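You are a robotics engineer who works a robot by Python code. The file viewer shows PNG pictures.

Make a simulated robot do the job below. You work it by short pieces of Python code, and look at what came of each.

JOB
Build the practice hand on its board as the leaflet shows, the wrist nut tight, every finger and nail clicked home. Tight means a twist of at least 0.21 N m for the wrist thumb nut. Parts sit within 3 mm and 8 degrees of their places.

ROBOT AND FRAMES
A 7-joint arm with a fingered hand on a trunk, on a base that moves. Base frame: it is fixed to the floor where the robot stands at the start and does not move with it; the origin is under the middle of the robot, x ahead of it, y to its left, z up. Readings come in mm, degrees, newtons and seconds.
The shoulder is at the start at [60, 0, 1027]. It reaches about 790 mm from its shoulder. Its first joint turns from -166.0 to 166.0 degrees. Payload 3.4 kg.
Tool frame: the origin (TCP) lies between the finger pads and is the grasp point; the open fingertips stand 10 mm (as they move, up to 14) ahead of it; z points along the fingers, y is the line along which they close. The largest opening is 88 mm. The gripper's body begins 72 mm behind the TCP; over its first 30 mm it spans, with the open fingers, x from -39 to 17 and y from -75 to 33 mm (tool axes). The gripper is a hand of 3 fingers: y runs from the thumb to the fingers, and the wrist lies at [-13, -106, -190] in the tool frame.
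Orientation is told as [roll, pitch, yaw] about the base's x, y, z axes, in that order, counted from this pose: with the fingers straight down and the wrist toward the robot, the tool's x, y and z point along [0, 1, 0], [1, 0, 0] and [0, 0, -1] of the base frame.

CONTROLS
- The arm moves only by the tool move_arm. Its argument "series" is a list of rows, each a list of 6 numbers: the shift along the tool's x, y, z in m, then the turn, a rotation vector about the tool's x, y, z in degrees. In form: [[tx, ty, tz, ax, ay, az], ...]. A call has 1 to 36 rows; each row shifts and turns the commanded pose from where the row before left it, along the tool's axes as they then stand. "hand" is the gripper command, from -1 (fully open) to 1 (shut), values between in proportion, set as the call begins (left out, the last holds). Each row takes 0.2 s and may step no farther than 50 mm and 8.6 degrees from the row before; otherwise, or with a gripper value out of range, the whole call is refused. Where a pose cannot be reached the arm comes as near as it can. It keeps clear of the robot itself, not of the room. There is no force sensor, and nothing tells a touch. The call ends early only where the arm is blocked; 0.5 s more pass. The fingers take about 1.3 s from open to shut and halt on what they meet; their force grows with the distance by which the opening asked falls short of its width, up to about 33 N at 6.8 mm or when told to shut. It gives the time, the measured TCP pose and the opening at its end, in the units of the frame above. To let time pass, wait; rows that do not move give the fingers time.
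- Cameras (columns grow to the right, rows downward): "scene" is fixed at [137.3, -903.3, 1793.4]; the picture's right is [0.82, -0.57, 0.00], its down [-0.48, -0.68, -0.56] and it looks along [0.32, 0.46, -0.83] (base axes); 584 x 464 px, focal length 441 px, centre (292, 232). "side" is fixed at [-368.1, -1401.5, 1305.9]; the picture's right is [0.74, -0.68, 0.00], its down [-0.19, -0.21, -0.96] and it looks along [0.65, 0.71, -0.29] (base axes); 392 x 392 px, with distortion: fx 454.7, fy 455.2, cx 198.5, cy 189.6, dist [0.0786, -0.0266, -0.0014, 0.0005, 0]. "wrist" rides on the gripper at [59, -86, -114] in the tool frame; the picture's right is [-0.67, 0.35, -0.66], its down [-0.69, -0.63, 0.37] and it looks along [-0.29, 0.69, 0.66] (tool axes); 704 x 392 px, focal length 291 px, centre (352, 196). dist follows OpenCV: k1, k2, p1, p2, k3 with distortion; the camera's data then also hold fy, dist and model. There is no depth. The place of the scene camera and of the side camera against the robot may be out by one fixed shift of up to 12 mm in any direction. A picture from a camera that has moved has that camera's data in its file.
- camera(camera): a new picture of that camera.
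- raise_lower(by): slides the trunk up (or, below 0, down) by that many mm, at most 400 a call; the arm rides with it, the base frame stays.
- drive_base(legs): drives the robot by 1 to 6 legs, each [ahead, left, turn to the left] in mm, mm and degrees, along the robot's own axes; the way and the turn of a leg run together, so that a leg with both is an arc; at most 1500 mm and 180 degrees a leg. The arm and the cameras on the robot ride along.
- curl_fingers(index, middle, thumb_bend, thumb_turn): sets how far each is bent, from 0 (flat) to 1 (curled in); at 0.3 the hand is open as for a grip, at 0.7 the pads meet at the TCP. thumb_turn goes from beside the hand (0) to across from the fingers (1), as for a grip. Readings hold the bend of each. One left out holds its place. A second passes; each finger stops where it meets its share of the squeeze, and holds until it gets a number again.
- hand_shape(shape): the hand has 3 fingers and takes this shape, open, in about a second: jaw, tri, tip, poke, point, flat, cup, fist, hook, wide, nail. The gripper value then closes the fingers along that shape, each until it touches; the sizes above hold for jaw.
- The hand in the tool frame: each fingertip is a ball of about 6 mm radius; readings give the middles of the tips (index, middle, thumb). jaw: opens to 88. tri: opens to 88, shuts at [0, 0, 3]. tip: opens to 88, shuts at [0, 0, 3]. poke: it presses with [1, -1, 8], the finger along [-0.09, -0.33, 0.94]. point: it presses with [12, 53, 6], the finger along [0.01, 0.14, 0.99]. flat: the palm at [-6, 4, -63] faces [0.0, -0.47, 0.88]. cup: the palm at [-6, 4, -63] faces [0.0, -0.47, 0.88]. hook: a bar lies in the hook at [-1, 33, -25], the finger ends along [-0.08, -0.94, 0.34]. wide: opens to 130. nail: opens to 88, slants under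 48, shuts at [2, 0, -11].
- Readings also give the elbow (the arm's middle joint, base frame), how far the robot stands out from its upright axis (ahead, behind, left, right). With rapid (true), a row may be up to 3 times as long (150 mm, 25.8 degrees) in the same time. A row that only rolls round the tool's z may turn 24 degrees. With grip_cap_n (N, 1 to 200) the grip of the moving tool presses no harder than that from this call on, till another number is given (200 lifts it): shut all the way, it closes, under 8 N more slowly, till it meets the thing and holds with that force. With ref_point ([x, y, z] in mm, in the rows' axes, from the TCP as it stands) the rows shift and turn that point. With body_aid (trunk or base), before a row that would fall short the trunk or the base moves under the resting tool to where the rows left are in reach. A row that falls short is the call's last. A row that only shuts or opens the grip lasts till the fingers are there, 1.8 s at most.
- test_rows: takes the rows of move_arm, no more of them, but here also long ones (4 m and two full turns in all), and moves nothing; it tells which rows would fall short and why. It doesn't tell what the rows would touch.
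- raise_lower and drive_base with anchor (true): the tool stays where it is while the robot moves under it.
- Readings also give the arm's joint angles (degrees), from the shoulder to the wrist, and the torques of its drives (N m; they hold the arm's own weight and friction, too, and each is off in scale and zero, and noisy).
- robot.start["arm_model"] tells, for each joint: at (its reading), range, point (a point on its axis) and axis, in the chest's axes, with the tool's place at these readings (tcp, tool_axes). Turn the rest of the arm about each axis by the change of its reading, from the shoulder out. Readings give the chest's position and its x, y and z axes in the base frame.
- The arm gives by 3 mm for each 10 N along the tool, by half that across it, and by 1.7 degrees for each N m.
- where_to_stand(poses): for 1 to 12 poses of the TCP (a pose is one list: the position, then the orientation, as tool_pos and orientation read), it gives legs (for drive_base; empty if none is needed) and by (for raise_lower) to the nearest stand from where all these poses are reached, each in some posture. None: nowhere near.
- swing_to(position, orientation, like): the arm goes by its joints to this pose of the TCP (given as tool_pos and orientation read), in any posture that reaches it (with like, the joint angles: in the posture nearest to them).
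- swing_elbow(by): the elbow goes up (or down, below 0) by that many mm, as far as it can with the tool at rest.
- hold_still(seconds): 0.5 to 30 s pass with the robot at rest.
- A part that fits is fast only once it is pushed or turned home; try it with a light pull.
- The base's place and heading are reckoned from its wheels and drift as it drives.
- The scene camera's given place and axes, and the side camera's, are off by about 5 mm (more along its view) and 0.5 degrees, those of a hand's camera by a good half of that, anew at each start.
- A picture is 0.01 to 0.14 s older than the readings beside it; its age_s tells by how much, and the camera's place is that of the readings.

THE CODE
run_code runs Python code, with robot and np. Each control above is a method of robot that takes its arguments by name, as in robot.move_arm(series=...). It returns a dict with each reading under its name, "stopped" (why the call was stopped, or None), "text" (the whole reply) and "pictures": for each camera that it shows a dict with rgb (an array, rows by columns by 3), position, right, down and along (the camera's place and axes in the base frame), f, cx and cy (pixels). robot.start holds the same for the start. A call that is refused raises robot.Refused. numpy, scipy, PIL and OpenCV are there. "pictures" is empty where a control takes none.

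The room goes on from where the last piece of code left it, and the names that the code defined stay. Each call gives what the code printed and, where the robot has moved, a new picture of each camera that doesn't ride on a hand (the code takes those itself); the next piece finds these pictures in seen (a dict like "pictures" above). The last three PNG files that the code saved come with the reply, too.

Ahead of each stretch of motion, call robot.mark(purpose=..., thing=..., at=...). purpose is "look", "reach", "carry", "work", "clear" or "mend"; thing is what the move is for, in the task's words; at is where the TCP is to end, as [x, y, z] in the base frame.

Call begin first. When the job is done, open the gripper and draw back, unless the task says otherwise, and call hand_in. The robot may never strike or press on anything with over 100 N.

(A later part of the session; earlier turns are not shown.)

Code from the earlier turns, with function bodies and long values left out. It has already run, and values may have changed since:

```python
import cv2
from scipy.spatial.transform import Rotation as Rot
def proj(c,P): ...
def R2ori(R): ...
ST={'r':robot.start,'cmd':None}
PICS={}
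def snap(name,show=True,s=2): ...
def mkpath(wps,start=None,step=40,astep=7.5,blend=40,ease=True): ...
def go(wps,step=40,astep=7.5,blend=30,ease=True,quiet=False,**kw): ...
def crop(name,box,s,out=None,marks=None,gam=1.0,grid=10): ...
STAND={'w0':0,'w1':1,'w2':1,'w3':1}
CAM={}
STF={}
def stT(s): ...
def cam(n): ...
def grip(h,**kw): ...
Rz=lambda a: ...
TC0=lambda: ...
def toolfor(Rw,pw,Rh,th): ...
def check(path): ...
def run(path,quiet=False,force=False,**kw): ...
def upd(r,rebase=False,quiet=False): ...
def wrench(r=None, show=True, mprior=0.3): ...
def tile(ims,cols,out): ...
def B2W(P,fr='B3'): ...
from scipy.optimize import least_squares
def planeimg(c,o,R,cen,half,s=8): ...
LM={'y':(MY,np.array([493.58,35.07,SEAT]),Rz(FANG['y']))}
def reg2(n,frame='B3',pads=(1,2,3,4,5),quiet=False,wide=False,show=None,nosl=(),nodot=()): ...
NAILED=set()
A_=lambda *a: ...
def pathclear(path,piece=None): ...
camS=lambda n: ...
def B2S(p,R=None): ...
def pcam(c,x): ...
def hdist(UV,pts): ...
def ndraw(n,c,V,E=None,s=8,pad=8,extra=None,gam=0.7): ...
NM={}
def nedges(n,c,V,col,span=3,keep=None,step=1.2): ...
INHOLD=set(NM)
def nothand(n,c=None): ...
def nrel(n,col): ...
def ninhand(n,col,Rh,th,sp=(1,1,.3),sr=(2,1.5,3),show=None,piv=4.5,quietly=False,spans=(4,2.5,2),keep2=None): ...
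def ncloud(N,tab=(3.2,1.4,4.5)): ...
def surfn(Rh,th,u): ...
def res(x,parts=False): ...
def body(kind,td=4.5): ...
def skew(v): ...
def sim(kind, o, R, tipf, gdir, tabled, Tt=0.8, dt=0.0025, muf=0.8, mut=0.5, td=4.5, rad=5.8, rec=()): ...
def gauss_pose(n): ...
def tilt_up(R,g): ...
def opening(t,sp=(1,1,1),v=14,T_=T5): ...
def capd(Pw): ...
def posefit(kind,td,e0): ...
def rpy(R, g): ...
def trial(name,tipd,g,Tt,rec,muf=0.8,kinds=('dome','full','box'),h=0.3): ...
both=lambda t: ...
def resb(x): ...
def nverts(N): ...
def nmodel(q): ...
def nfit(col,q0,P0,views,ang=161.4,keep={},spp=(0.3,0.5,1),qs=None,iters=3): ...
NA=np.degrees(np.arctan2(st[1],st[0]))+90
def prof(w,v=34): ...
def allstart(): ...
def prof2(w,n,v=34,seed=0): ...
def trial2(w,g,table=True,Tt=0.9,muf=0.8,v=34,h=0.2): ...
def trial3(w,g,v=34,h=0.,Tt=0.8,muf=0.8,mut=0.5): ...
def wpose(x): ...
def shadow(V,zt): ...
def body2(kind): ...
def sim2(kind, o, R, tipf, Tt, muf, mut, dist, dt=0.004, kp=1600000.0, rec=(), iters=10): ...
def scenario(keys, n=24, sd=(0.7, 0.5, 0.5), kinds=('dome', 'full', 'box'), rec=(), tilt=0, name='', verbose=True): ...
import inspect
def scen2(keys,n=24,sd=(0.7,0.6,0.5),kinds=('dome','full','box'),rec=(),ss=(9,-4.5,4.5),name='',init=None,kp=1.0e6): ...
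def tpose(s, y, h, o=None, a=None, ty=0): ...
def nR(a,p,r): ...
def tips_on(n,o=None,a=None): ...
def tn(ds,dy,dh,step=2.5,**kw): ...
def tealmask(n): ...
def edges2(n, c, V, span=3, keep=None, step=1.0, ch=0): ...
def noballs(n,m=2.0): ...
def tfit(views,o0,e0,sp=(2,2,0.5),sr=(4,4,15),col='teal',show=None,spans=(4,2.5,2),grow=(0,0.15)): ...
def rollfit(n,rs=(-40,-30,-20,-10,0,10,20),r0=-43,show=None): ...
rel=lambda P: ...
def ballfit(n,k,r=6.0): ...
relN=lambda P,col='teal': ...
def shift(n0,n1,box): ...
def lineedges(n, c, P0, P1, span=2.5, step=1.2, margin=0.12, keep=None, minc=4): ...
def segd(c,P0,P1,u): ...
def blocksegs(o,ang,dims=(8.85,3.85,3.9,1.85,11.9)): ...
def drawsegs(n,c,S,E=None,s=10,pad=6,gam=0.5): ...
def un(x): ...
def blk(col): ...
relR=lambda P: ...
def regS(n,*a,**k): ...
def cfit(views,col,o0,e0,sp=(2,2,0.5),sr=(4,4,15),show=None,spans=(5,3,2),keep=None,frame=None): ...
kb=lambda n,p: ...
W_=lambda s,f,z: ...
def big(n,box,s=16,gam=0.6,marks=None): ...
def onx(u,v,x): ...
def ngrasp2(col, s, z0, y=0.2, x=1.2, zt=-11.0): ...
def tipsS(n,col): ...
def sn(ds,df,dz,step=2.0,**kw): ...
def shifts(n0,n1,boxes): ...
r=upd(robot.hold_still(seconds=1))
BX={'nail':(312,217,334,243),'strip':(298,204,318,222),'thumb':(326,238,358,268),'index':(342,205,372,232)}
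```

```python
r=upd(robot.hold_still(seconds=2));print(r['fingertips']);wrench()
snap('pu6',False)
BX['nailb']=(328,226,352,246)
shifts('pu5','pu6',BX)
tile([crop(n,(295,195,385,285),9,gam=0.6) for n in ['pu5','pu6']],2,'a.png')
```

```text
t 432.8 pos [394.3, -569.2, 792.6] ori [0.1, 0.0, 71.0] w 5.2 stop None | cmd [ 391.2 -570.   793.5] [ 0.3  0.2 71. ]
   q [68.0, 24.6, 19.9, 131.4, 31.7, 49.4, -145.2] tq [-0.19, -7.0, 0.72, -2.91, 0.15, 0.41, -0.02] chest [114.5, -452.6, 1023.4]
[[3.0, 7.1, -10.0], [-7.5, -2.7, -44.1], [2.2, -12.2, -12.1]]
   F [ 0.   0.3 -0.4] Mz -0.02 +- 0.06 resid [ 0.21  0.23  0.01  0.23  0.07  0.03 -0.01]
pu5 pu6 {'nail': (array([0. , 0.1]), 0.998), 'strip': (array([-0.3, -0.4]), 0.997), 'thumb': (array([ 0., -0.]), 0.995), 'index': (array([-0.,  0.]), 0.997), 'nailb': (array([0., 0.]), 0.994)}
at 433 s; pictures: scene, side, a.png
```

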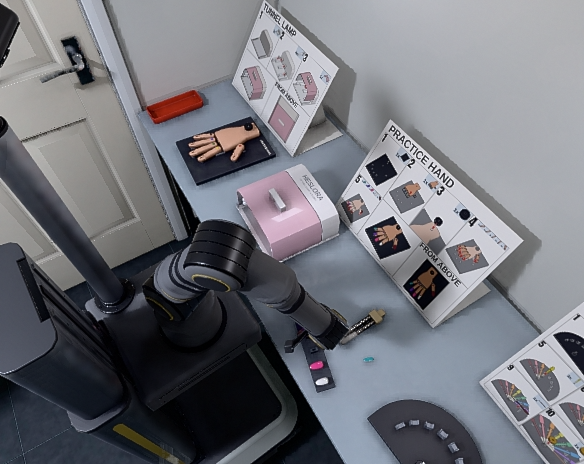

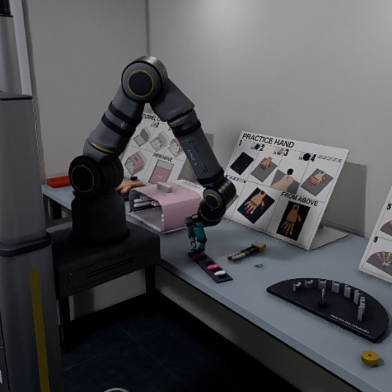

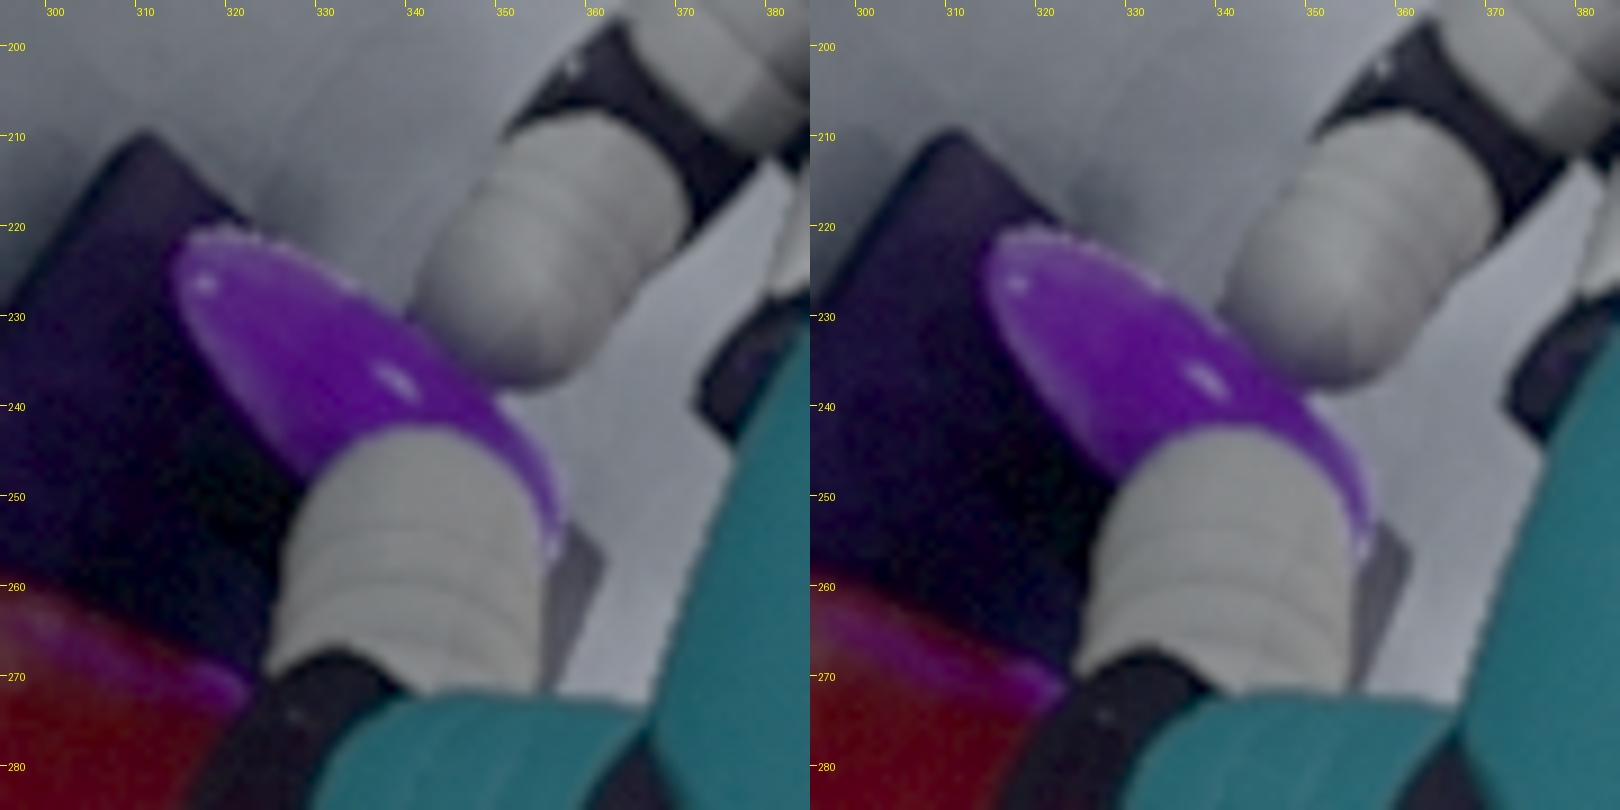

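```python
regS('pu4',x0=A_(-2.6,-0.7,-0.2));Rh4,th4=nrel('pu4','purple');tipsS('pu4','purple')
p,R=ST['cmd'];go([(p+[0,0,22],R)],step=6,blend=4)
snap('pu7',False);INHOLD.discard('purple');EMPTY={'teal','red','purple'}
regS('pu7',x0=A_(-2.6,-0.7,-0.2),show='b.png');print(ST['r']['fingertips'])
shifts('pu6','pu7',{'nail':(316,222,336,243),'thumb':(326,238,358,268),'index':(346,208,370,234)})
crop('pu7',(270,195,385,310),8,'a.png',gam=0.6)
for k in LM: print(k,{a:(np.round(b,2).tolist() if np.size(b)<12 else np.shape(b)) for a,b in LM[k].items()} if isinstance(LM[k],dict) else [type(z) for z in LM[k]])
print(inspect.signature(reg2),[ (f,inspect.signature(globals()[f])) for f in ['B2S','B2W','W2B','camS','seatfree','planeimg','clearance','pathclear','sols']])
```

```text
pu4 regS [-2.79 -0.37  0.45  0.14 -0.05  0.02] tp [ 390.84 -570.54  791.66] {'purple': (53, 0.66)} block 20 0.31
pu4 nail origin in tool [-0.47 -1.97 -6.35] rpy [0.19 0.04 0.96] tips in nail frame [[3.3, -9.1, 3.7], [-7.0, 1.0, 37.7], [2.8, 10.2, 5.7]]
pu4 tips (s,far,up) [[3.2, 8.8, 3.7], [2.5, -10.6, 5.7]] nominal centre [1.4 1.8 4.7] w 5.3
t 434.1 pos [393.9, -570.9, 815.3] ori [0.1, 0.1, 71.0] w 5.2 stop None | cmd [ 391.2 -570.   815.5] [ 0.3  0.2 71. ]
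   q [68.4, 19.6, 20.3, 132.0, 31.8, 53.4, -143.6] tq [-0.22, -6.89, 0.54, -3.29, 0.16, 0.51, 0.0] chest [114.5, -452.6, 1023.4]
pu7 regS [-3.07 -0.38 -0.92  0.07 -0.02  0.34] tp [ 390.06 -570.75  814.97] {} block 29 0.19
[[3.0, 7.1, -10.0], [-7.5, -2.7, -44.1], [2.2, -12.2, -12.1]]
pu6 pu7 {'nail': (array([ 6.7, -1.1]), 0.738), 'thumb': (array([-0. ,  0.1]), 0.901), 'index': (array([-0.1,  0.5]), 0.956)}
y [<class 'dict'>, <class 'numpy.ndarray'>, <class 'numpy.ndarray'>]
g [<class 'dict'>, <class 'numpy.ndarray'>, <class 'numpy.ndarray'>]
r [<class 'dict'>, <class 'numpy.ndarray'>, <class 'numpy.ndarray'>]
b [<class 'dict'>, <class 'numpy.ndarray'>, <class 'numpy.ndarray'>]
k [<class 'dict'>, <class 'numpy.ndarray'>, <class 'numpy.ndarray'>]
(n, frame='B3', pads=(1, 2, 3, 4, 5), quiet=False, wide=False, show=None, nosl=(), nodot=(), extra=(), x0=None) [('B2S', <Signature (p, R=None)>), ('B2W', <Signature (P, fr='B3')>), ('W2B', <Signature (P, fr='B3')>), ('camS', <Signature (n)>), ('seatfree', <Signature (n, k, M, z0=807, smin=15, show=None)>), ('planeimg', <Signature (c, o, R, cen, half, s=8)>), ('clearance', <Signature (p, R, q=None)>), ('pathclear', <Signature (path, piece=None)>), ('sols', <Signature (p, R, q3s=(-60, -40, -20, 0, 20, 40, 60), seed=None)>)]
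at 434 s; pictures: scene, side, b.png, a.png
```

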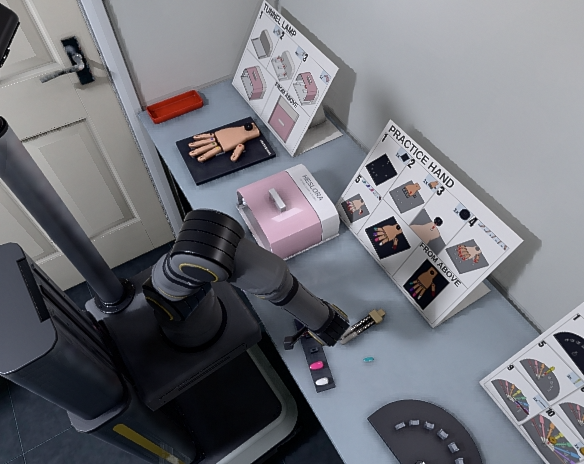

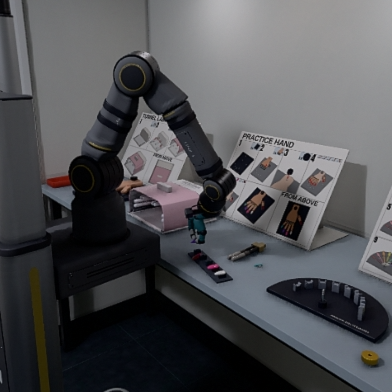

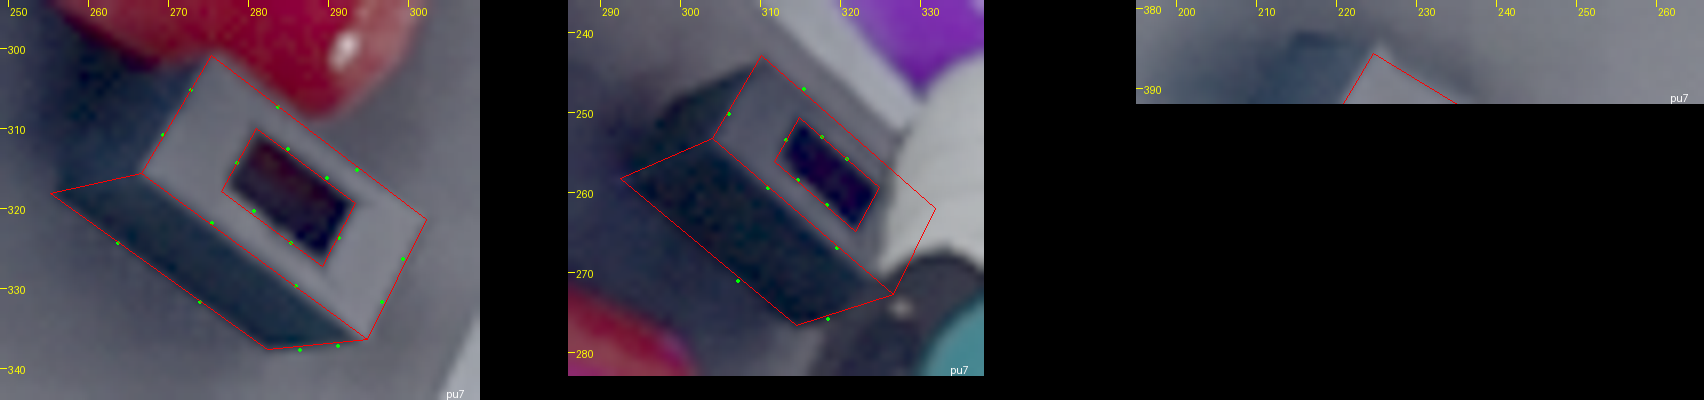

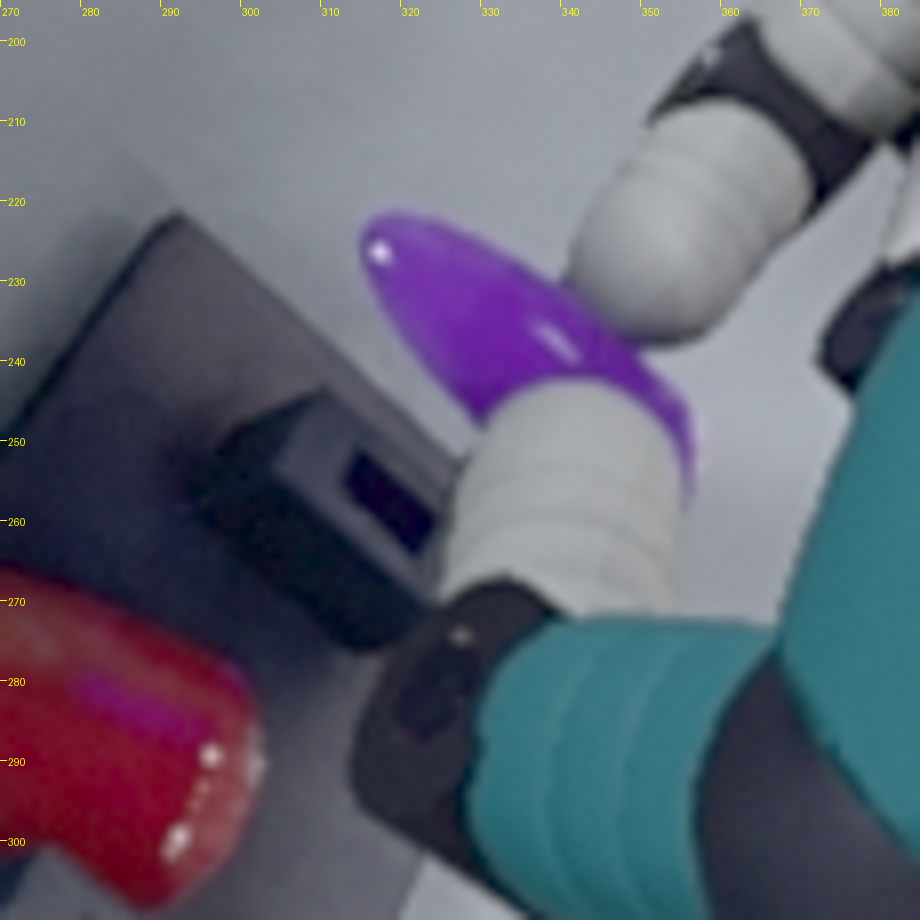

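```python
_nothand=nothand
def capsd(p,a,b):
    d=b-a;t=np.clip((p-a)@d/(d@d),0,1);return np.linalg.norm(p-a-t*d),t
def nothand(n,c=None):
    T=PICS[n]['tips']
    if T[1,2]>-25: return _nothand(n)
    c0=TC0();K=T[2]+[0,-19.5,-8.4];M=A_(0,-37,-55);U=proj(c0,np.array([T[2],K,M]));sc=290.7/np.linalg.norm(np.array([T[2],K,M])-c0['position'],axis=1)
    poly=np.array([[364,275],[368,245],[366,236],[378,215],[380,170],[430,135],[704,135],[704,392],[470,392],[420,330],[360,325]],np.float32)
    def keep(p):
        d,t=capsd(p,U[0],U[1])
        if d<(7.2*sc[0]*(1-t)+10.5*sc[1]*t)+2.5: return False
        d,t=capsd(p,U[1],U[2])
        if d<(10.5*sc[1]*(1-t)+10.5*sc[2]*t)+2.5: return False
        return cv2.pointPolygonTest(poly,(float(p[0]),float(p[1])),True)<-1.5
    return keep
Rh,th=ninhand('pu7','purple',Rh4,th4,sp=(.7,.7,.25),sr=(2,2,2),show='b.png')
Rh_,th_=ninhand('pu4','purple',Rh4,th4,sp=(.7,.7,.25),sr=(2,2,2))
for k in LM:
    M,o,R=LM[k];print(k,{a:(np.round(b,2).tolist() if np.size(b)<14 else np.shape(b)) for a,b in M.items()},o.round(2),Rot.from_matrix(R).as_euler('ZYX',degrees=True).round(2),'slot',(o+R@[M['L'],0,M['zs']]).round(2))
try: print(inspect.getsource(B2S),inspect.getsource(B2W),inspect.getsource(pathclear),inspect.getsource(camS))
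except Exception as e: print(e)
```

```text
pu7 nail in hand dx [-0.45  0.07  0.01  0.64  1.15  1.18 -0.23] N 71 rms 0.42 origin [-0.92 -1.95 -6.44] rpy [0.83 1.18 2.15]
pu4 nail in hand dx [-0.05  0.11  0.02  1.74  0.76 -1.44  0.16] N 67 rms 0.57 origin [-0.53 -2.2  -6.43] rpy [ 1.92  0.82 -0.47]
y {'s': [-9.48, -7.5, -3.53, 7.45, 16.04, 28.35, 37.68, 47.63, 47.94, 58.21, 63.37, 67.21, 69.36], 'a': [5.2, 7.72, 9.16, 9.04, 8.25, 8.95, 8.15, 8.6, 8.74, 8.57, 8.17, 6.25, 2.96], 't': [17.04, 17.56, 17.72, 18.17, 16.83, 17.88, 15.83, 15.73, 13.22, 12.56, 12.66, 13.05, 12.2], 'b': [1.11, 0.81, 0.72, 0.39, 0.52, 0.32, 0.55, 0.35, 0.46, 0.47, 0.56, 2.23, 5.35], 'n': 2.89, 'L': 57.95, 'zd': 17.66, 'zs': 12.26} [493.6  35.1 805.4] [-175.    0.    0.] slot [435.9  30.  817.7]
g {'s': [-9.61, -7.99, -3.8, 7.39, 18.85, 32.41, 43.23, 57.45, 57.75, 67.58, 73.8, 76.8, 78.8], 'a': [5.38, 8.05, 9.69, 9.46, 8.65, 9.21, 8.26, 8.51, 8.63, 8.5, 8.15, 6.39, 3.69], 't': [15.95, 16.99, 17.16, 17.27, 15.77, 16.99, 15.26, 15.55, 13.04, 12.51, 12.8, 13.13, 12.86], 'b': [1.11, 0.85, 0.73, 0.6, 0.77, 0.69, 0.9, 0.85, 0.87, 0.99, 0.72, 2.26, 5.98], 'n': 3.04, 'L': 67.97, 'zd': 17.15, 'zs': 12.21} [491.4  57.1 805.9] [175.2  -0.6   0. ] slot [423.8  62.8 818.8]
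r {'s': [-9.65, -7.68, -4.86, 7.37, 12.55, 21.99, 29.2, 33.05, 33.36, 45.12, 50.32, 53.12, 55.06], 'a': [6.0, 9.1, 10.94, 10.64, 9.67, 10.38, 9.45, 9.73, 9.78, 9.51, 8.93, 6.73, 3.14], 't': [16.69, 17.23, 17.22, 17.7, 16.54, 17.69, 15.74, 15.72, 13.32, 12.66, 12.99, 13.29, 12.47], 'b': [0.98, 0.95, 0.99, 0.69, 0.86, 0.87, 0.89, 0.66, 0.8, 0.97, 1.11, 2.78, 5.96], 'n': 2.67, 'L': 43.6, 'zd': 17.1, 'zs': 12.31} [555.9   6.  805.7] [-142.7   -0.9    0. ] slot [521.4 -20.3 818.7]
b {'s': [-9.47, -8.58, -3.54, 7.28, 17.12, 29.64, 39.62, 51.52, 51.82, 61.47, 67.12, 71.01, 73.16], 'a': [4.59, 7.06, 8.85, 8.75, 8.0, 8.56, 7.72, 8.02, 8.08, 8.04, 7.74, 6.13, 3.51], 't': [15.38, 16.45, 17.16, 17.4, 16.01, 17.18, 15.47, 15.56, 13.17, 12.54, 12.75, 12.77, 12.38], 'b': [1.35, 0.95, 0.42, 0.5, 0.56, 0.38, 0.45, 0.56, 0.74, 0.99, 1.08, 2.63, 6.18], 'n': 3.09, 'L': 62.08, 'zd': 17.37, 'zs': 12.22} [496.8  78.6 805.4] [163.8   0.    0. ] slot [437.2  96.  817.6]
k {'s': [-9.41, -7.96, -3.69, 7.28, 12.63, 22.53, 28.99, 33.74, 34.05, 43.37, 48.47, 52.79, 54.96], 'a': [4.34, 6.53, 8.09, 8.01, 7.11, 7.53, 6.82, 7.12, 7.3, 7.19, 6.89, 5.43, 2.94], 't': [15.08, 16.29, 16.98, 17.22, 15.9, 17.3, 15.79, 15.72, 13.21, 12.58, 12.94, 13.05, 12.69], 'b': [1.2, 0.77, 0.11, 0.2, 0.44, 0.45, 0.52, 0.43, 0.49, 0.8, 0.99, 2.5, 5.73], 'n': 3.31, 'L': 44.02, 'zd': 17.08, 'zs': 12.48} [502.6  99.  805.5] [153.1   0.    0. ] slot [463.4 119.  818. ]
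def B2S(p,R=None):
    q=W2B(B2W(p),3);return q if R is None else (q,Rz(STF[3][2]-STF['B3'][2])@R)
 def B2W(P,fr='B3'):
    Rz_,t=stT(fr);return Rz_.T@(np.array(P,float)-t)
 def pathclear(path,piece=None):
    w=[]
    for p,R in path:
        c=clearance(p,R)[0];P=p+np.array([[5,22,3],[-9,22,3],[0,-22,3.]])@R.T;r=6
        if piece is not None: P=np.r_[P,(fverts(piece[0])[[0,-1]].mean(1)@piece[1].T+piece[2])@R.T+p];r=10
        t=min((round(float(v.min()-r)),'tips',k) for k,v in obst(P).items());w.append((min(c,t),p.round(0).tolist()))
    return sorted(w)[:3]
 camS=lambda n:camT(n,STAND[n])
at 434 s; pictures: b.png
```

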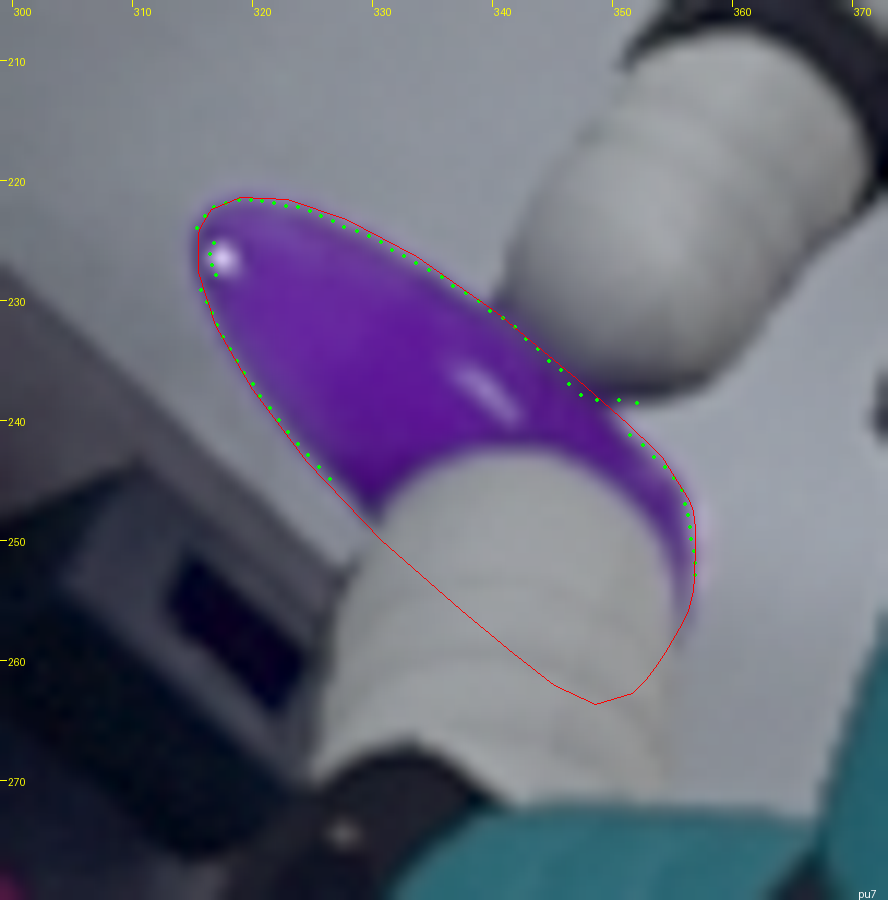

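```python
NF={'purple':'b','pink':'g','white':'y','red':'r','teal':'k'}
def slotpose(k):
    M,o,R=LM[k];return o+R@[M['L'],0,M['zs']],R
HOLD={'purple':(Rh,A_(-0.6,-2.35,-6.35))}
def ntarget(col,dz=0,level=True):
    so,sR=slotpose(NF[col]);Rh,th=HOLD[col];return toolfor(sR,so+[0,0,dz],Rh,th)
tp_,tR_=ntarget('purple',22);print(tp_,R2ori(tR_),B2W(tp_),B2S(tp_),STF[3],STF['B3'])
def carrypath(pw,Rw,up=935):
    p,R=ST['cmd'];Rm=Rot.from_matrix([R,Rw]).mean().as_matrix()
    return mkpath([(p+[8,12,45],R),(A_(440,-470,up-8),R),(A_(462,-330,up+6),Rm),(A_(465,-150,up),Rm),(pw+[6,-45,42],Rw),(pw+[0,0,10],Rw),(pw,Rw)],step=42,blend=45)
Rw=stT('B3')[0].T@tR_;path=carrypath(B2W(tp_),Rw);print(len(path),check(path),pathclear(path))
```

```text
[437.3  98.5 833.3] [ 1.2 -0.8 71.6] [445.4  93.4 833.3] [447.7  93.9 833.3] [ 1.1  0.5 -0.2] [8.6 5.8 3.3]
21 (True, 'every row is in reach\nfingertips at the last pose, as now bent (base frame): [[445.0, 101.0, 843.0], [451.0, 87.0, 877.0], [439.0, 83.0, 845.0]]') [((30, 'tips', 'lamp'), [457.0, -358.0, 938.0]), ((32, 'tips', 'lamp'), [461.0, -318.0, 940.0]), ((33, 'tips', 'lamp'), [463.0, -277.0, 939.0])]
at 434 s; pictures: scene, side
```

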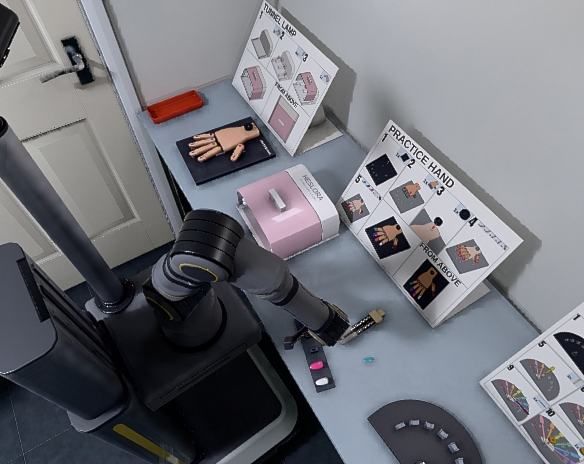

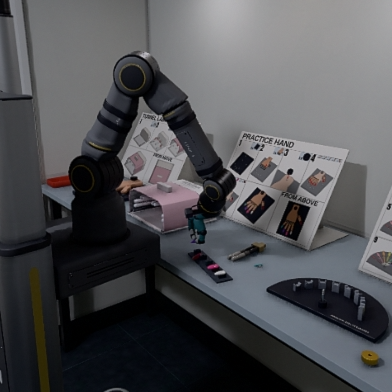

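```python
robot.mark(purpose='carry',thing='purple nail',at=[float(x) for x in B2W(ntarget('purple',1)[0])])
run(path);print(ST['r']['fingertips'])
snap('pu8');reg2('pu8',wide=True,show='b.png');print(cam('pu8')['tp'],R2ori(cam('pu8')['tR']))
```

```text
t 439.2 pos [446.5, 91.5, 832.2] ori [1.1, -0.8, 68.4] w 5.0 stop None | cmd [445.4  93.4 833.3] [ 1.2 -0.8 68.3]
   q [-50.5, 51.0, 15.1, 73.3, -10.3, 19.6, -3.2] tq [0.03, -13.04, 1.31, -5.13, 0.06, -0.47, -0.02] chest [114.6, -451.5, 1023.1]
[[3.0, 7.1, -10.0], [-7.5, -2.7, -44.1], [2.2, -12.2, -12.1]]
pu8 reg [ 0.27 -0.03  0.01 -0.12 -0.03 -0.11] tp [438.74  96.38 832.65] {'slotg': [0.3, -0.2], 'dotg': [0.2, 0.2], 'slotb': [-1.6, -0.3], 'left': 0.9}
[438.7  96.4 832.7] [ 1.  -0.7 71.6]
at 439 s; pictures: scene, side, pu8.png, b.png
```

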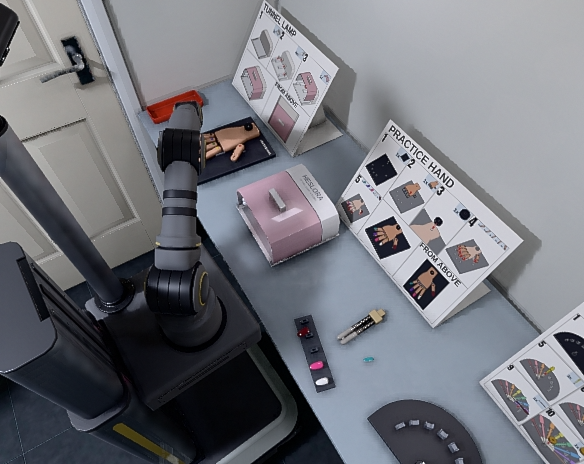

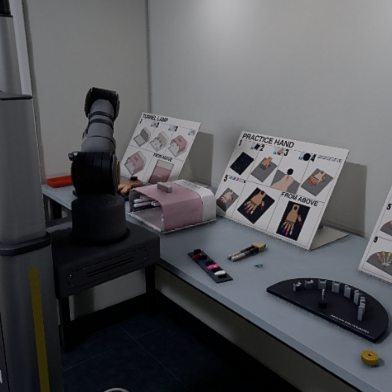

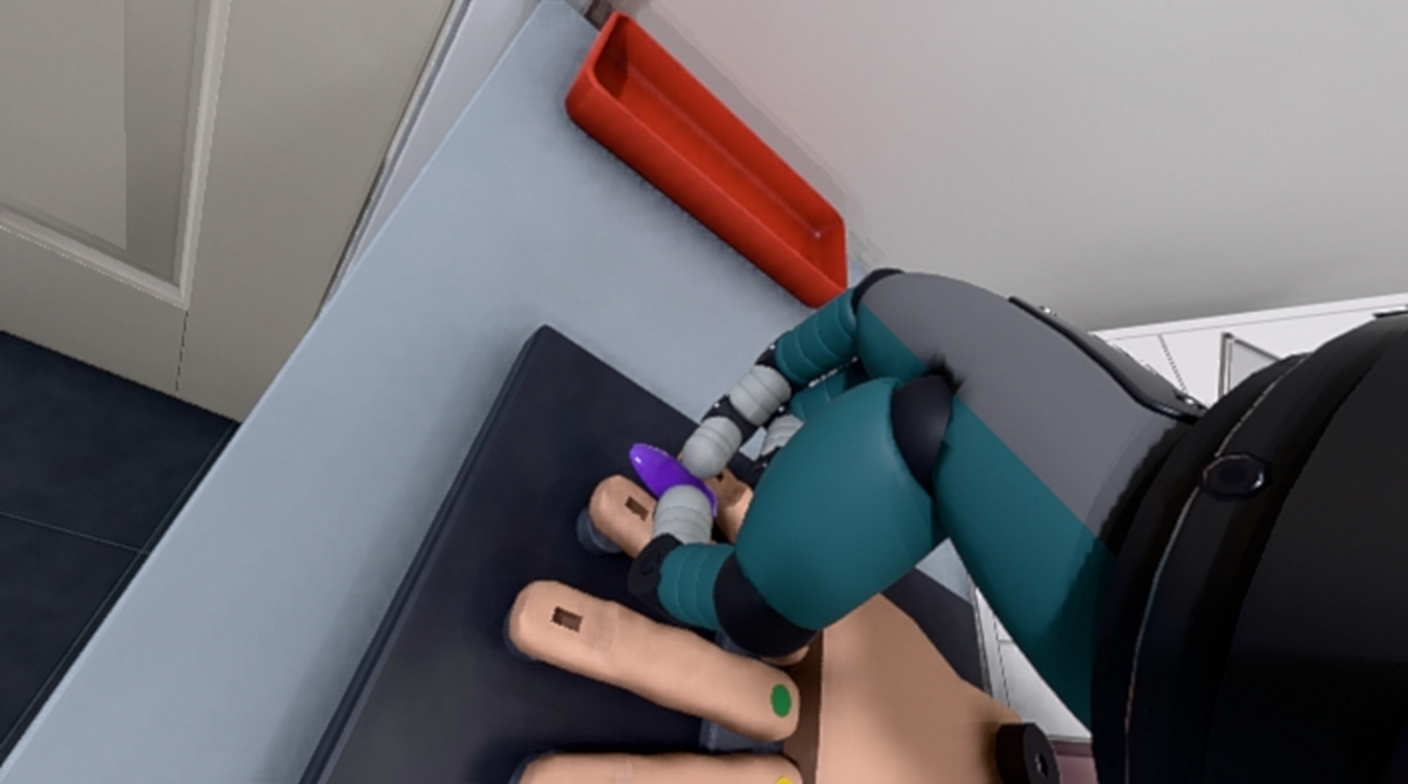

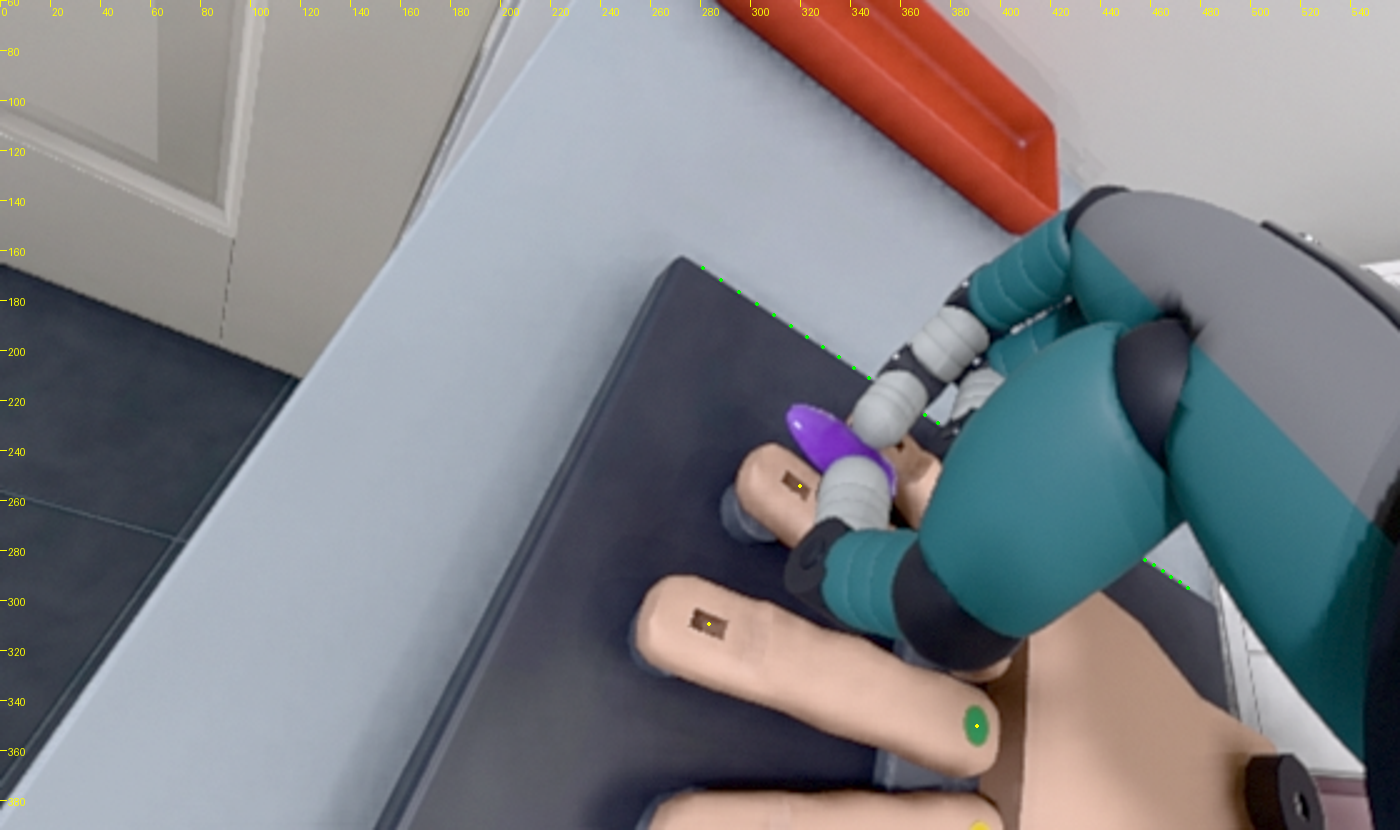

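```python
def slotsegs(o,ang,d=(4.0,2.0),pitch=0):
    R=nR(ang,pitch,0);W=lambda a,b:o+R@[a,b,0];sa,sb=d
    return [(W(sa,sb),W(-sa,sb)),(W(sa,-sb),W(-sa,-sb)),(W(sa,sb),W(sa,-sb)),(W(-sa,sb),W(-sa,-sb))]
SL={k:[slotpose(k)[0],float(np.degrees(np.arctan2(LM[k][2][1,0],LM[k][2][0,0])))] for k in LM}
cand=[n for n in PICS if n in CAM and (n[0] in 'bk' and n[1:].rstrip('p').isdigit() or n=='pu8')]
ims=[]
for n in ['b12p','b13','b14','b15','k7','k8','k9','k10','k11','k11p','k12','pu8']:
    c=cam(n);row={k:proj(c,SL[k][0]).round().tolist() for k in SL};print(n,c['tp'].round(0),R2ori(c['tR']).round(0),row)
    for k in 'gbk':
        u=row[k]
        if 10<u[0]<690 and 10<u[1]<382: ims.append(drawsegs(n,c,slotsegs(*SL[k]),None,7,pad=9,gam=0.8).resize((220,200)))
tile(ims,8,'a.png')
```

```text
b12p [494.  79. 836.] [-0.  0. 75.] {'y': [163.0, 310.0], 'g': [176.0, 221.0], 'r': [314.0, 504.0], 'b': [236.0, 180.0], 'k': [292.0, 173.0]}
b13 [493.  80. 830.] [-0. -0. 75.] {'y': [168.0, 315.0], 'g': [181.0, 222.0], 'r': [326.0, 516.0], 'b': [241.0, 179.0], 'k': [297.0, 173.0]}
b14 [493.  80. 830.] [-0. -0. 75.] {'y': [170.0, 315.0], 'g': [183.0, 222.0], 'r': [328.0, 516.0], 'b': [243.0, 179.0], 'k': [299.0, 173.0]}
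b15 [493.  81. 829.] [-0. -1. 75.] {'y': [167.0, 318.0], 'g': [180.0, 224.0], 'r': [328.0, 521.0], 'b': [241.0, 180.0], 'k': [297.0, 174.0]}
k7 [467. 118. 832.] [-0.  0. 64.] {'y': [230.0, 476.0], 'g': [220.0, 366.0], 'r': [404.0, 599.0], 'b': [266.0, 284.0], 'k': [317.0, 250.0]}
k8 [474. 116. 829.] [ 1.  0. 65.] {'y': [210.0, 475.0], 'g': [202.0, 360.0], 'r': [396.0, 609.0], 'b': [254.0, 276.0], 'k': [309.0, 243.0]}
k9 [474. 117. 825.] [ 1.  0. 65.] {'y': [213.0, 483.0], 'g': [204.0, 363.0], 'r': [404.0, 619.0], 'b': [257.0, 277.0], 'k': [313.0, 243.0]}
k10 [473. 117. 822.] [ 1.  0. 65.] {'y': [220.0, 484.0], 'g': [211.0, 362.0], 'r': [413.0, 623.0], 'b': [263.0, 275.0], 'k': [319.0, 241.0]}
k11 [472. 117. 820.] [ 1.  0. 65.] {'y': [224.0, 485.0], 'g': [214.0, 362.0], 'r': [417.0, 625.0], 'b': [266.0, 274.0], 'k': [321.0, 240.0]}
k11p [499. 100. 837.] [ 0. -0. 63.] {'y': [143.0, 423.0], 'g': [137.0, 312.0], 'r': [345.0, 553.0], 'b': [200.0, 236.0], 'k': [263.0, 207.0]}
k12 [501. 103. 829.] [ 0. -1. 63.] {'y': [136.0, 443.0], 'g': [130.0, 320.0], 'r': [356.0, 579.0], 'b': [198.0, 236.0], 'k': [265.0, 206.0]}
pu8 [439.  96. 833.] [ 1. -1. 72.] {'y': [289.0, 397.0], 'g': [284.0, 309.0], 'r': [424.0, 551.0], 'b': [318.0, 254.0], 'k': [358.0, 235.0]}
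at 439 s; pictures: a.png
```

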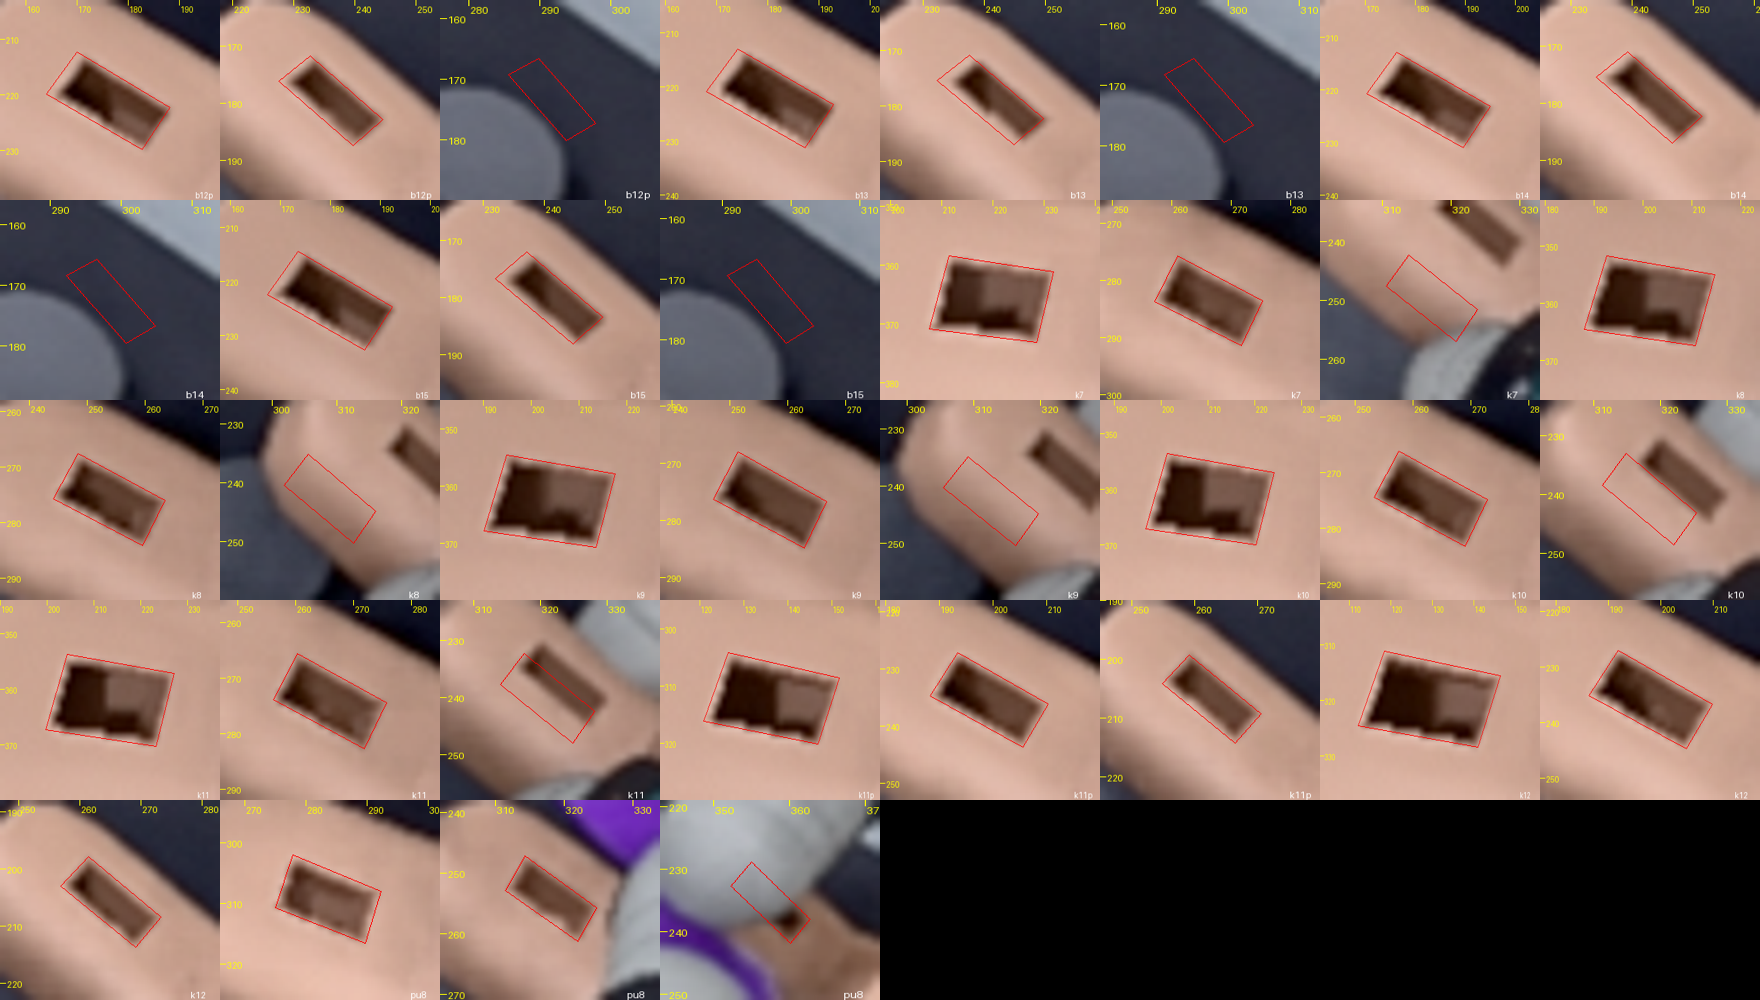

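```python
DOT={k:LM[k][1]+LM[k][2]@[0,0,LM[k][0]['zd']] for k in LM}
DC={'g':lambda I:I[...,1]-I[...,0],'y':lambda I:I[...,1]-I[...,2]*1.6,'b':lambda I:I[...,2]-I[...,0],'r':lambda I:I[...,0]-2.2*I[...,1],'k':lambda I:-I[...,0]}
def dotpix(n,c,k,P=None):
    P=DOT[k] if P is None else P;kp=noballs(n,2)
    for it in range(3):
        ring=proj(c,P+np.array([[np.cos(a),np.sin(a),0] for a in np.arange(8)*np.pi/4])*5)
        if ring.min()<1 or ring[:,0].max()>703 or ring[:,1].max()>391 or not all(kp(u) for u in ring): return None
        cc=dict(c);cc['rgb']=PICS[n]['rgb'];I,Lc=planeimg(cc,P,np.eye(3),A_(0,0,0),(6,6));v=DC[k](I.astype(float));r=np.linalg.norm(Lc[...,:2],axis=-1)
        hi,lo=np.median(v[r<1.5]),np.median(v[(r>4.8)&(r<6)])
        if hi-lo<35: return None
        w=np.clip(((v-lo)/(hi-lo)-0.35)/0.3,0,1)*(r<5.6);P=P+(Lc*w[...,None]).sum((0,1))/w.sum()
    return proj(c,P)
SD=[3.7,1.75]
def slotedges(n,c,k,span=2):
    kb=noballs(n,1.5);S=slotsegs(SL[k][0],SL[k][1],SD);E=[(i,u) for i,(a,b) in enumerate(S) for u in lineedges(n,c,a,b,span=span,step=0.8,margin=0.15,keep=kb,minc=22)]
    return E if len({i for i,u in E})==4 else []
def boardBA(views,seen_):
    OB=[(n,k,i,u) for n in views for k in seen_(n) for i,u in slotedges(n,cam(n),k)];OD=[(n,k,dotpix(n,cam(n),k)) for n in views for k in seen_(n)];OD=[o for o in OD if o[2] is not None]
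    ks=list(SL);C0={n:cam(n) for n in views};x0=np.zeros(7*5+2+6*len(views))
    def un(x): return {k:(SL[k][0]+x[7*j:7*j+3],SL[k][1]+x[7*j+3],DOT[k]+x[7*j+4:7*j+7]) for j,k in enumerate(ks)},A_(*SD)+x[35:37],{n:pcam(C0[n],x[37+6*j:43+6*j]) for j,n in enumerate(views)}
    def f(x):
        K,d,C=un(x);S={k:slotsegs(v[0],v[1],d) for k,v in K.items()}
        return np.r_[[segd(C[n],*S[k][i],u)/0.3 for n,k,i,u in OB],np.ravel([(proj(C[n],K[k][2])-u)/0.25 for n,k,u in OD]),x[:35]/np.tile([1,1,.8,1,1,1,.8],5),x[35:37]/1,x[37:]/np.tile([.7,.7,.7,.15,.15,.15],len(views))]
    s=least_squares(f,x0,loss='soft_l1',max_nfev=12);K,d,C=un(s.x);sd=np.sqrt(np.diag(np.linalg.inv(s.jac.T@s.jac)))
    with np.printoptions(precision=2,suppress=True):
        print(len(OB),len(OD),'dims',d,'med',np.median(np.abs(s.fun[:len(OB)]))*0.3)
        for j,k in enumerate(ks): print(k,K[k][0],round(K[k][1],2),'dot',K[k][2],'dx',s.x[7*j:7*j+7],'sd',sd[7*j:7*j+4],sum(o[1]==k for o in OB),sum(o[1]==k for o in OD))
        print({n:s.x[37+6*j:43+6*j] for j,n in enumerate(views[-1:],len(views)-1)})
    return K,d,C
views=['b7','b9','b11','b12p','b15','k5','k6','k7','k8','k9','k10','k11','k11p','k12','pu8']
def seen_(n):
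    s='ygr'
    if n in ('b12p','b15') or n[0] in 'kp': s+='b'
    if n in ('k11p','k12') or n[0]=='p': s+='k'
    return s
views=[n for n in views if n in CAM];print([(n,cam(n)['tp'].round().tolist()) for n in views[:7]])
K,d,C=boardBA(views,seen_)
```

```text
[('b7', [458.0, 88.0, 821.0]), ('b9', [458.0, 88.0, 824.0]), ('b11', [460.0, 90.0, 822.0]), ('b12p', [494.0, 79.0, 836.0]), ('b15', [493.0, 81.0, 829.0]), ('k7', [467.0, 118.0, 832.0]), ('k8', [474.0, 116.0, 829.0])]
224 17 dims [3.72 1.74] med 0.07573262073651231
y [435.87  29.47 818.33] -174.8 dot [493.27  35.29 822.98] dx [ 0.02 -0.54  0.66  0.2  -0.31  0.22 -0.08] sd [0.24 0.19 0.47 0.74] 40 2
g [424.    62.86 818.36] 175.26 dot [491.34  57.11 823.03] dx [ 0.25  0.08 -0.46  0.06 -0.19  0.02 -0.01] sd [0.2  0.19 0.38 0.55] 104 8
r [521.37 -20.3  818.69] -142.7 dot [556.11   6.16 822.8 ] dx [ 0.  0.  0. -0.  0. -0.  0.] sd [1.  1.  0.8 1. ] 0 0
b [437.3   95.93 817.79] 163.5 dot [496.59  78.47 822.58] dx [ 0.09 -0.04  0.17 -0.25 -0.21 -0.13 -0.19] sd [0.22 0.25 0.39 0.75] 68 7
k [463.58 119.1  817.77] 152.99 dot [502.6   99.   822.58] dx [ 0.22  0.15 -0.21 -0.06 -0.   -0.    0.  ] sd [0.35 0.43 0.71 0.96] 12 0
{'pu8': array([ 0.17,  0.1 , -0.03,  0.01,  0.04, -0.07])}
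at 439 s; pictures: none, as the robot has not moved
```

```python
for k in 'ygbk': SL[k]=[K[k][0],K[k][1]];DOT[k]=K[k][2]
SD=list(d);CAM['pu8']=C['pu8']
def regB(n,x0=(0,0,0),sp=(1.5,0.15),show=None,extra=None):
    STAND[n]='B3';CAM.pop(n,None);c0=camS(n);xp=np.r_[x0,0,0,0]+A_(0,0,0,-0.1,0,-0.12);x=xp.copy();ks=[k for k in SL if k not in NAILED]
    for span in (4,2.5,2):
        c=pcam(c0,x);OB=[(k,i,u) for k in ks for i,u in slotedges(n,c,k,span)];OD=[(k,dotpix(n,c,k)) for k in DOT];OD=[o for o in OD if o[1] is not None];S={k:slotsegs(SL[k][0],SL[k][1],SD) for k in ks}
        Vs={k:V for k,V in ONV.items() if np.abs(proj(c,V.reshape(-1,3).mean(0))-[352,196]).max()<400};E={k:nedges(n,c,V,k,span,keep=noballs(n)) for k,V in Vs.items()};E={k:e for k,e in E.items() if len(e)>15}
        def f(x):
            c=pcam(c0,x);return np.concatenate([[segd(c,*S[k][i],u)/0.3 for k,i,u in OB],np.ravel([(proj(c,DOT[k])-u)/0.25 for k,u in OD]),(x-xp)[:3]/sp[0],(x-xp)[3:]/sp[1]]+[hdist(proj(c,Vs[k]),e)/1.2 for k,e in E.items()])
        s=least_squares(f,x,loss='soft_l1');x=s.x
    c=CAM[n]=pcam(c0,x);sd=np.sqrt(np.diag(np.linalg.inv(s.jac.T@s.jac)))
    with np.printoptions(precision=2,suppress=True): print(n,'regB',x,'sd',sd[:3],'tp',c['tp'],'slots',{k:sum(o[0]==k for o in OB) for k in {o[0] for o in OB}},'dots',{k:(proj(c,DOT[k])-u).round(1).tolist() for k,u in OD},{k:len(e) for k,e in E.items()},'med %.2f'%np.median(np.abs(s.fun[:max(1,len(OB))])*0.3))
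    return c
ONV={}
def slotframe(k): return SL[k][0],nR(SL[k][1],0,0)
def ntarget(col,dz=0,ds=0,df=0):
    so,sR=slotframe(NF[col]);Rh,th=HOLD[col];return toolfor(sR,so+sR@[ds,-df,dz],Rh,th)
def nerr(n,col):
    c=cam(n);so,sR=slotframe(NF[col]);Rh,th=HOLD[col];e=(c['tp']+c['tR']@th-so)@sR*[1,-1,1];a=Rot.from_matrix(sR.T@c['tR']@Rh).as_euler('xyz',degrees=True)
    with np.printoptions(precision=2,suppress=True): print(n,'tab root vs slot (s,far,up)',e,'rpy',a)
    return e
def bgo(n,pt,Rt=None,step=3.5,**kw):
    # relative move worked out in the board frame
    c=cam(n);Q=stT('B3')[0].T;p,R=ST['cmd'];Rn=R if Rt is None else Q@Rt@c['tR'].T@Q.T@R
    return go([(p+Q@(pt-c['tp']),Rn)],step=step,blend=step/2,astep=2,**kw)
def bn(k,ds,df,dz,step=2.0,**kw):
    Q=stT('B3')[0].T;p,R=ST['cmd'];return go([(p+Q@Rz(SL[k][1])@[ds,-df,dz],R)],step=step,blend=step/2,**kw)
regB('pu8');a=ninhand('pu8','purple',HOLD['purple'][0],th,sp=(.7,.7,.1),sr=(2,2,2));nerr('pu8','purple')
print(ST['cmd'][0],ST['r']['tool_pos'])
```

```text
pu8 regB [ 0.23  0.11 -0.08 -0.1   0.01 -0.12] sd [0.26 0.12 0.44] tp [438.97  96.48 832.57] slots {'g': 8} dots {'g': [-0.0, 0.0]} {} med 0.07
pu8 nail in hand dx [-0.51  0.48  0.01  0.7   3.09 -4.24  0.45] N 70 rms 0.40 origin [-1.47 -2.74 -6.72] rpy [ 1.33  4.35 -2.04]
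pu8 tab root vs slot (s,far,up) [-2.07 -1.45 21.09] rpy [0.09 0.17 0.09]
[445.4  93.4 833.3] [446.5, 91.5, 832.2]
at 439 s; pictures: none, as the robot has not moved
```

```python
c0=dict(TC0());V=nverts(NM['purple'][0])@Rh.T+A_(-0.92,-1.95,-6.44)
ims=[]
for n in ['pu4','pu6','pu7','pu8']:
    c0['rgb']=PICS[n]['rgb'];ims.append(ndraw(n,c0,V,None,10,pad=8,gam=0.7))
tile(ims,2,'a.png')
```

```text
at 439 s; pictures: a.png
```

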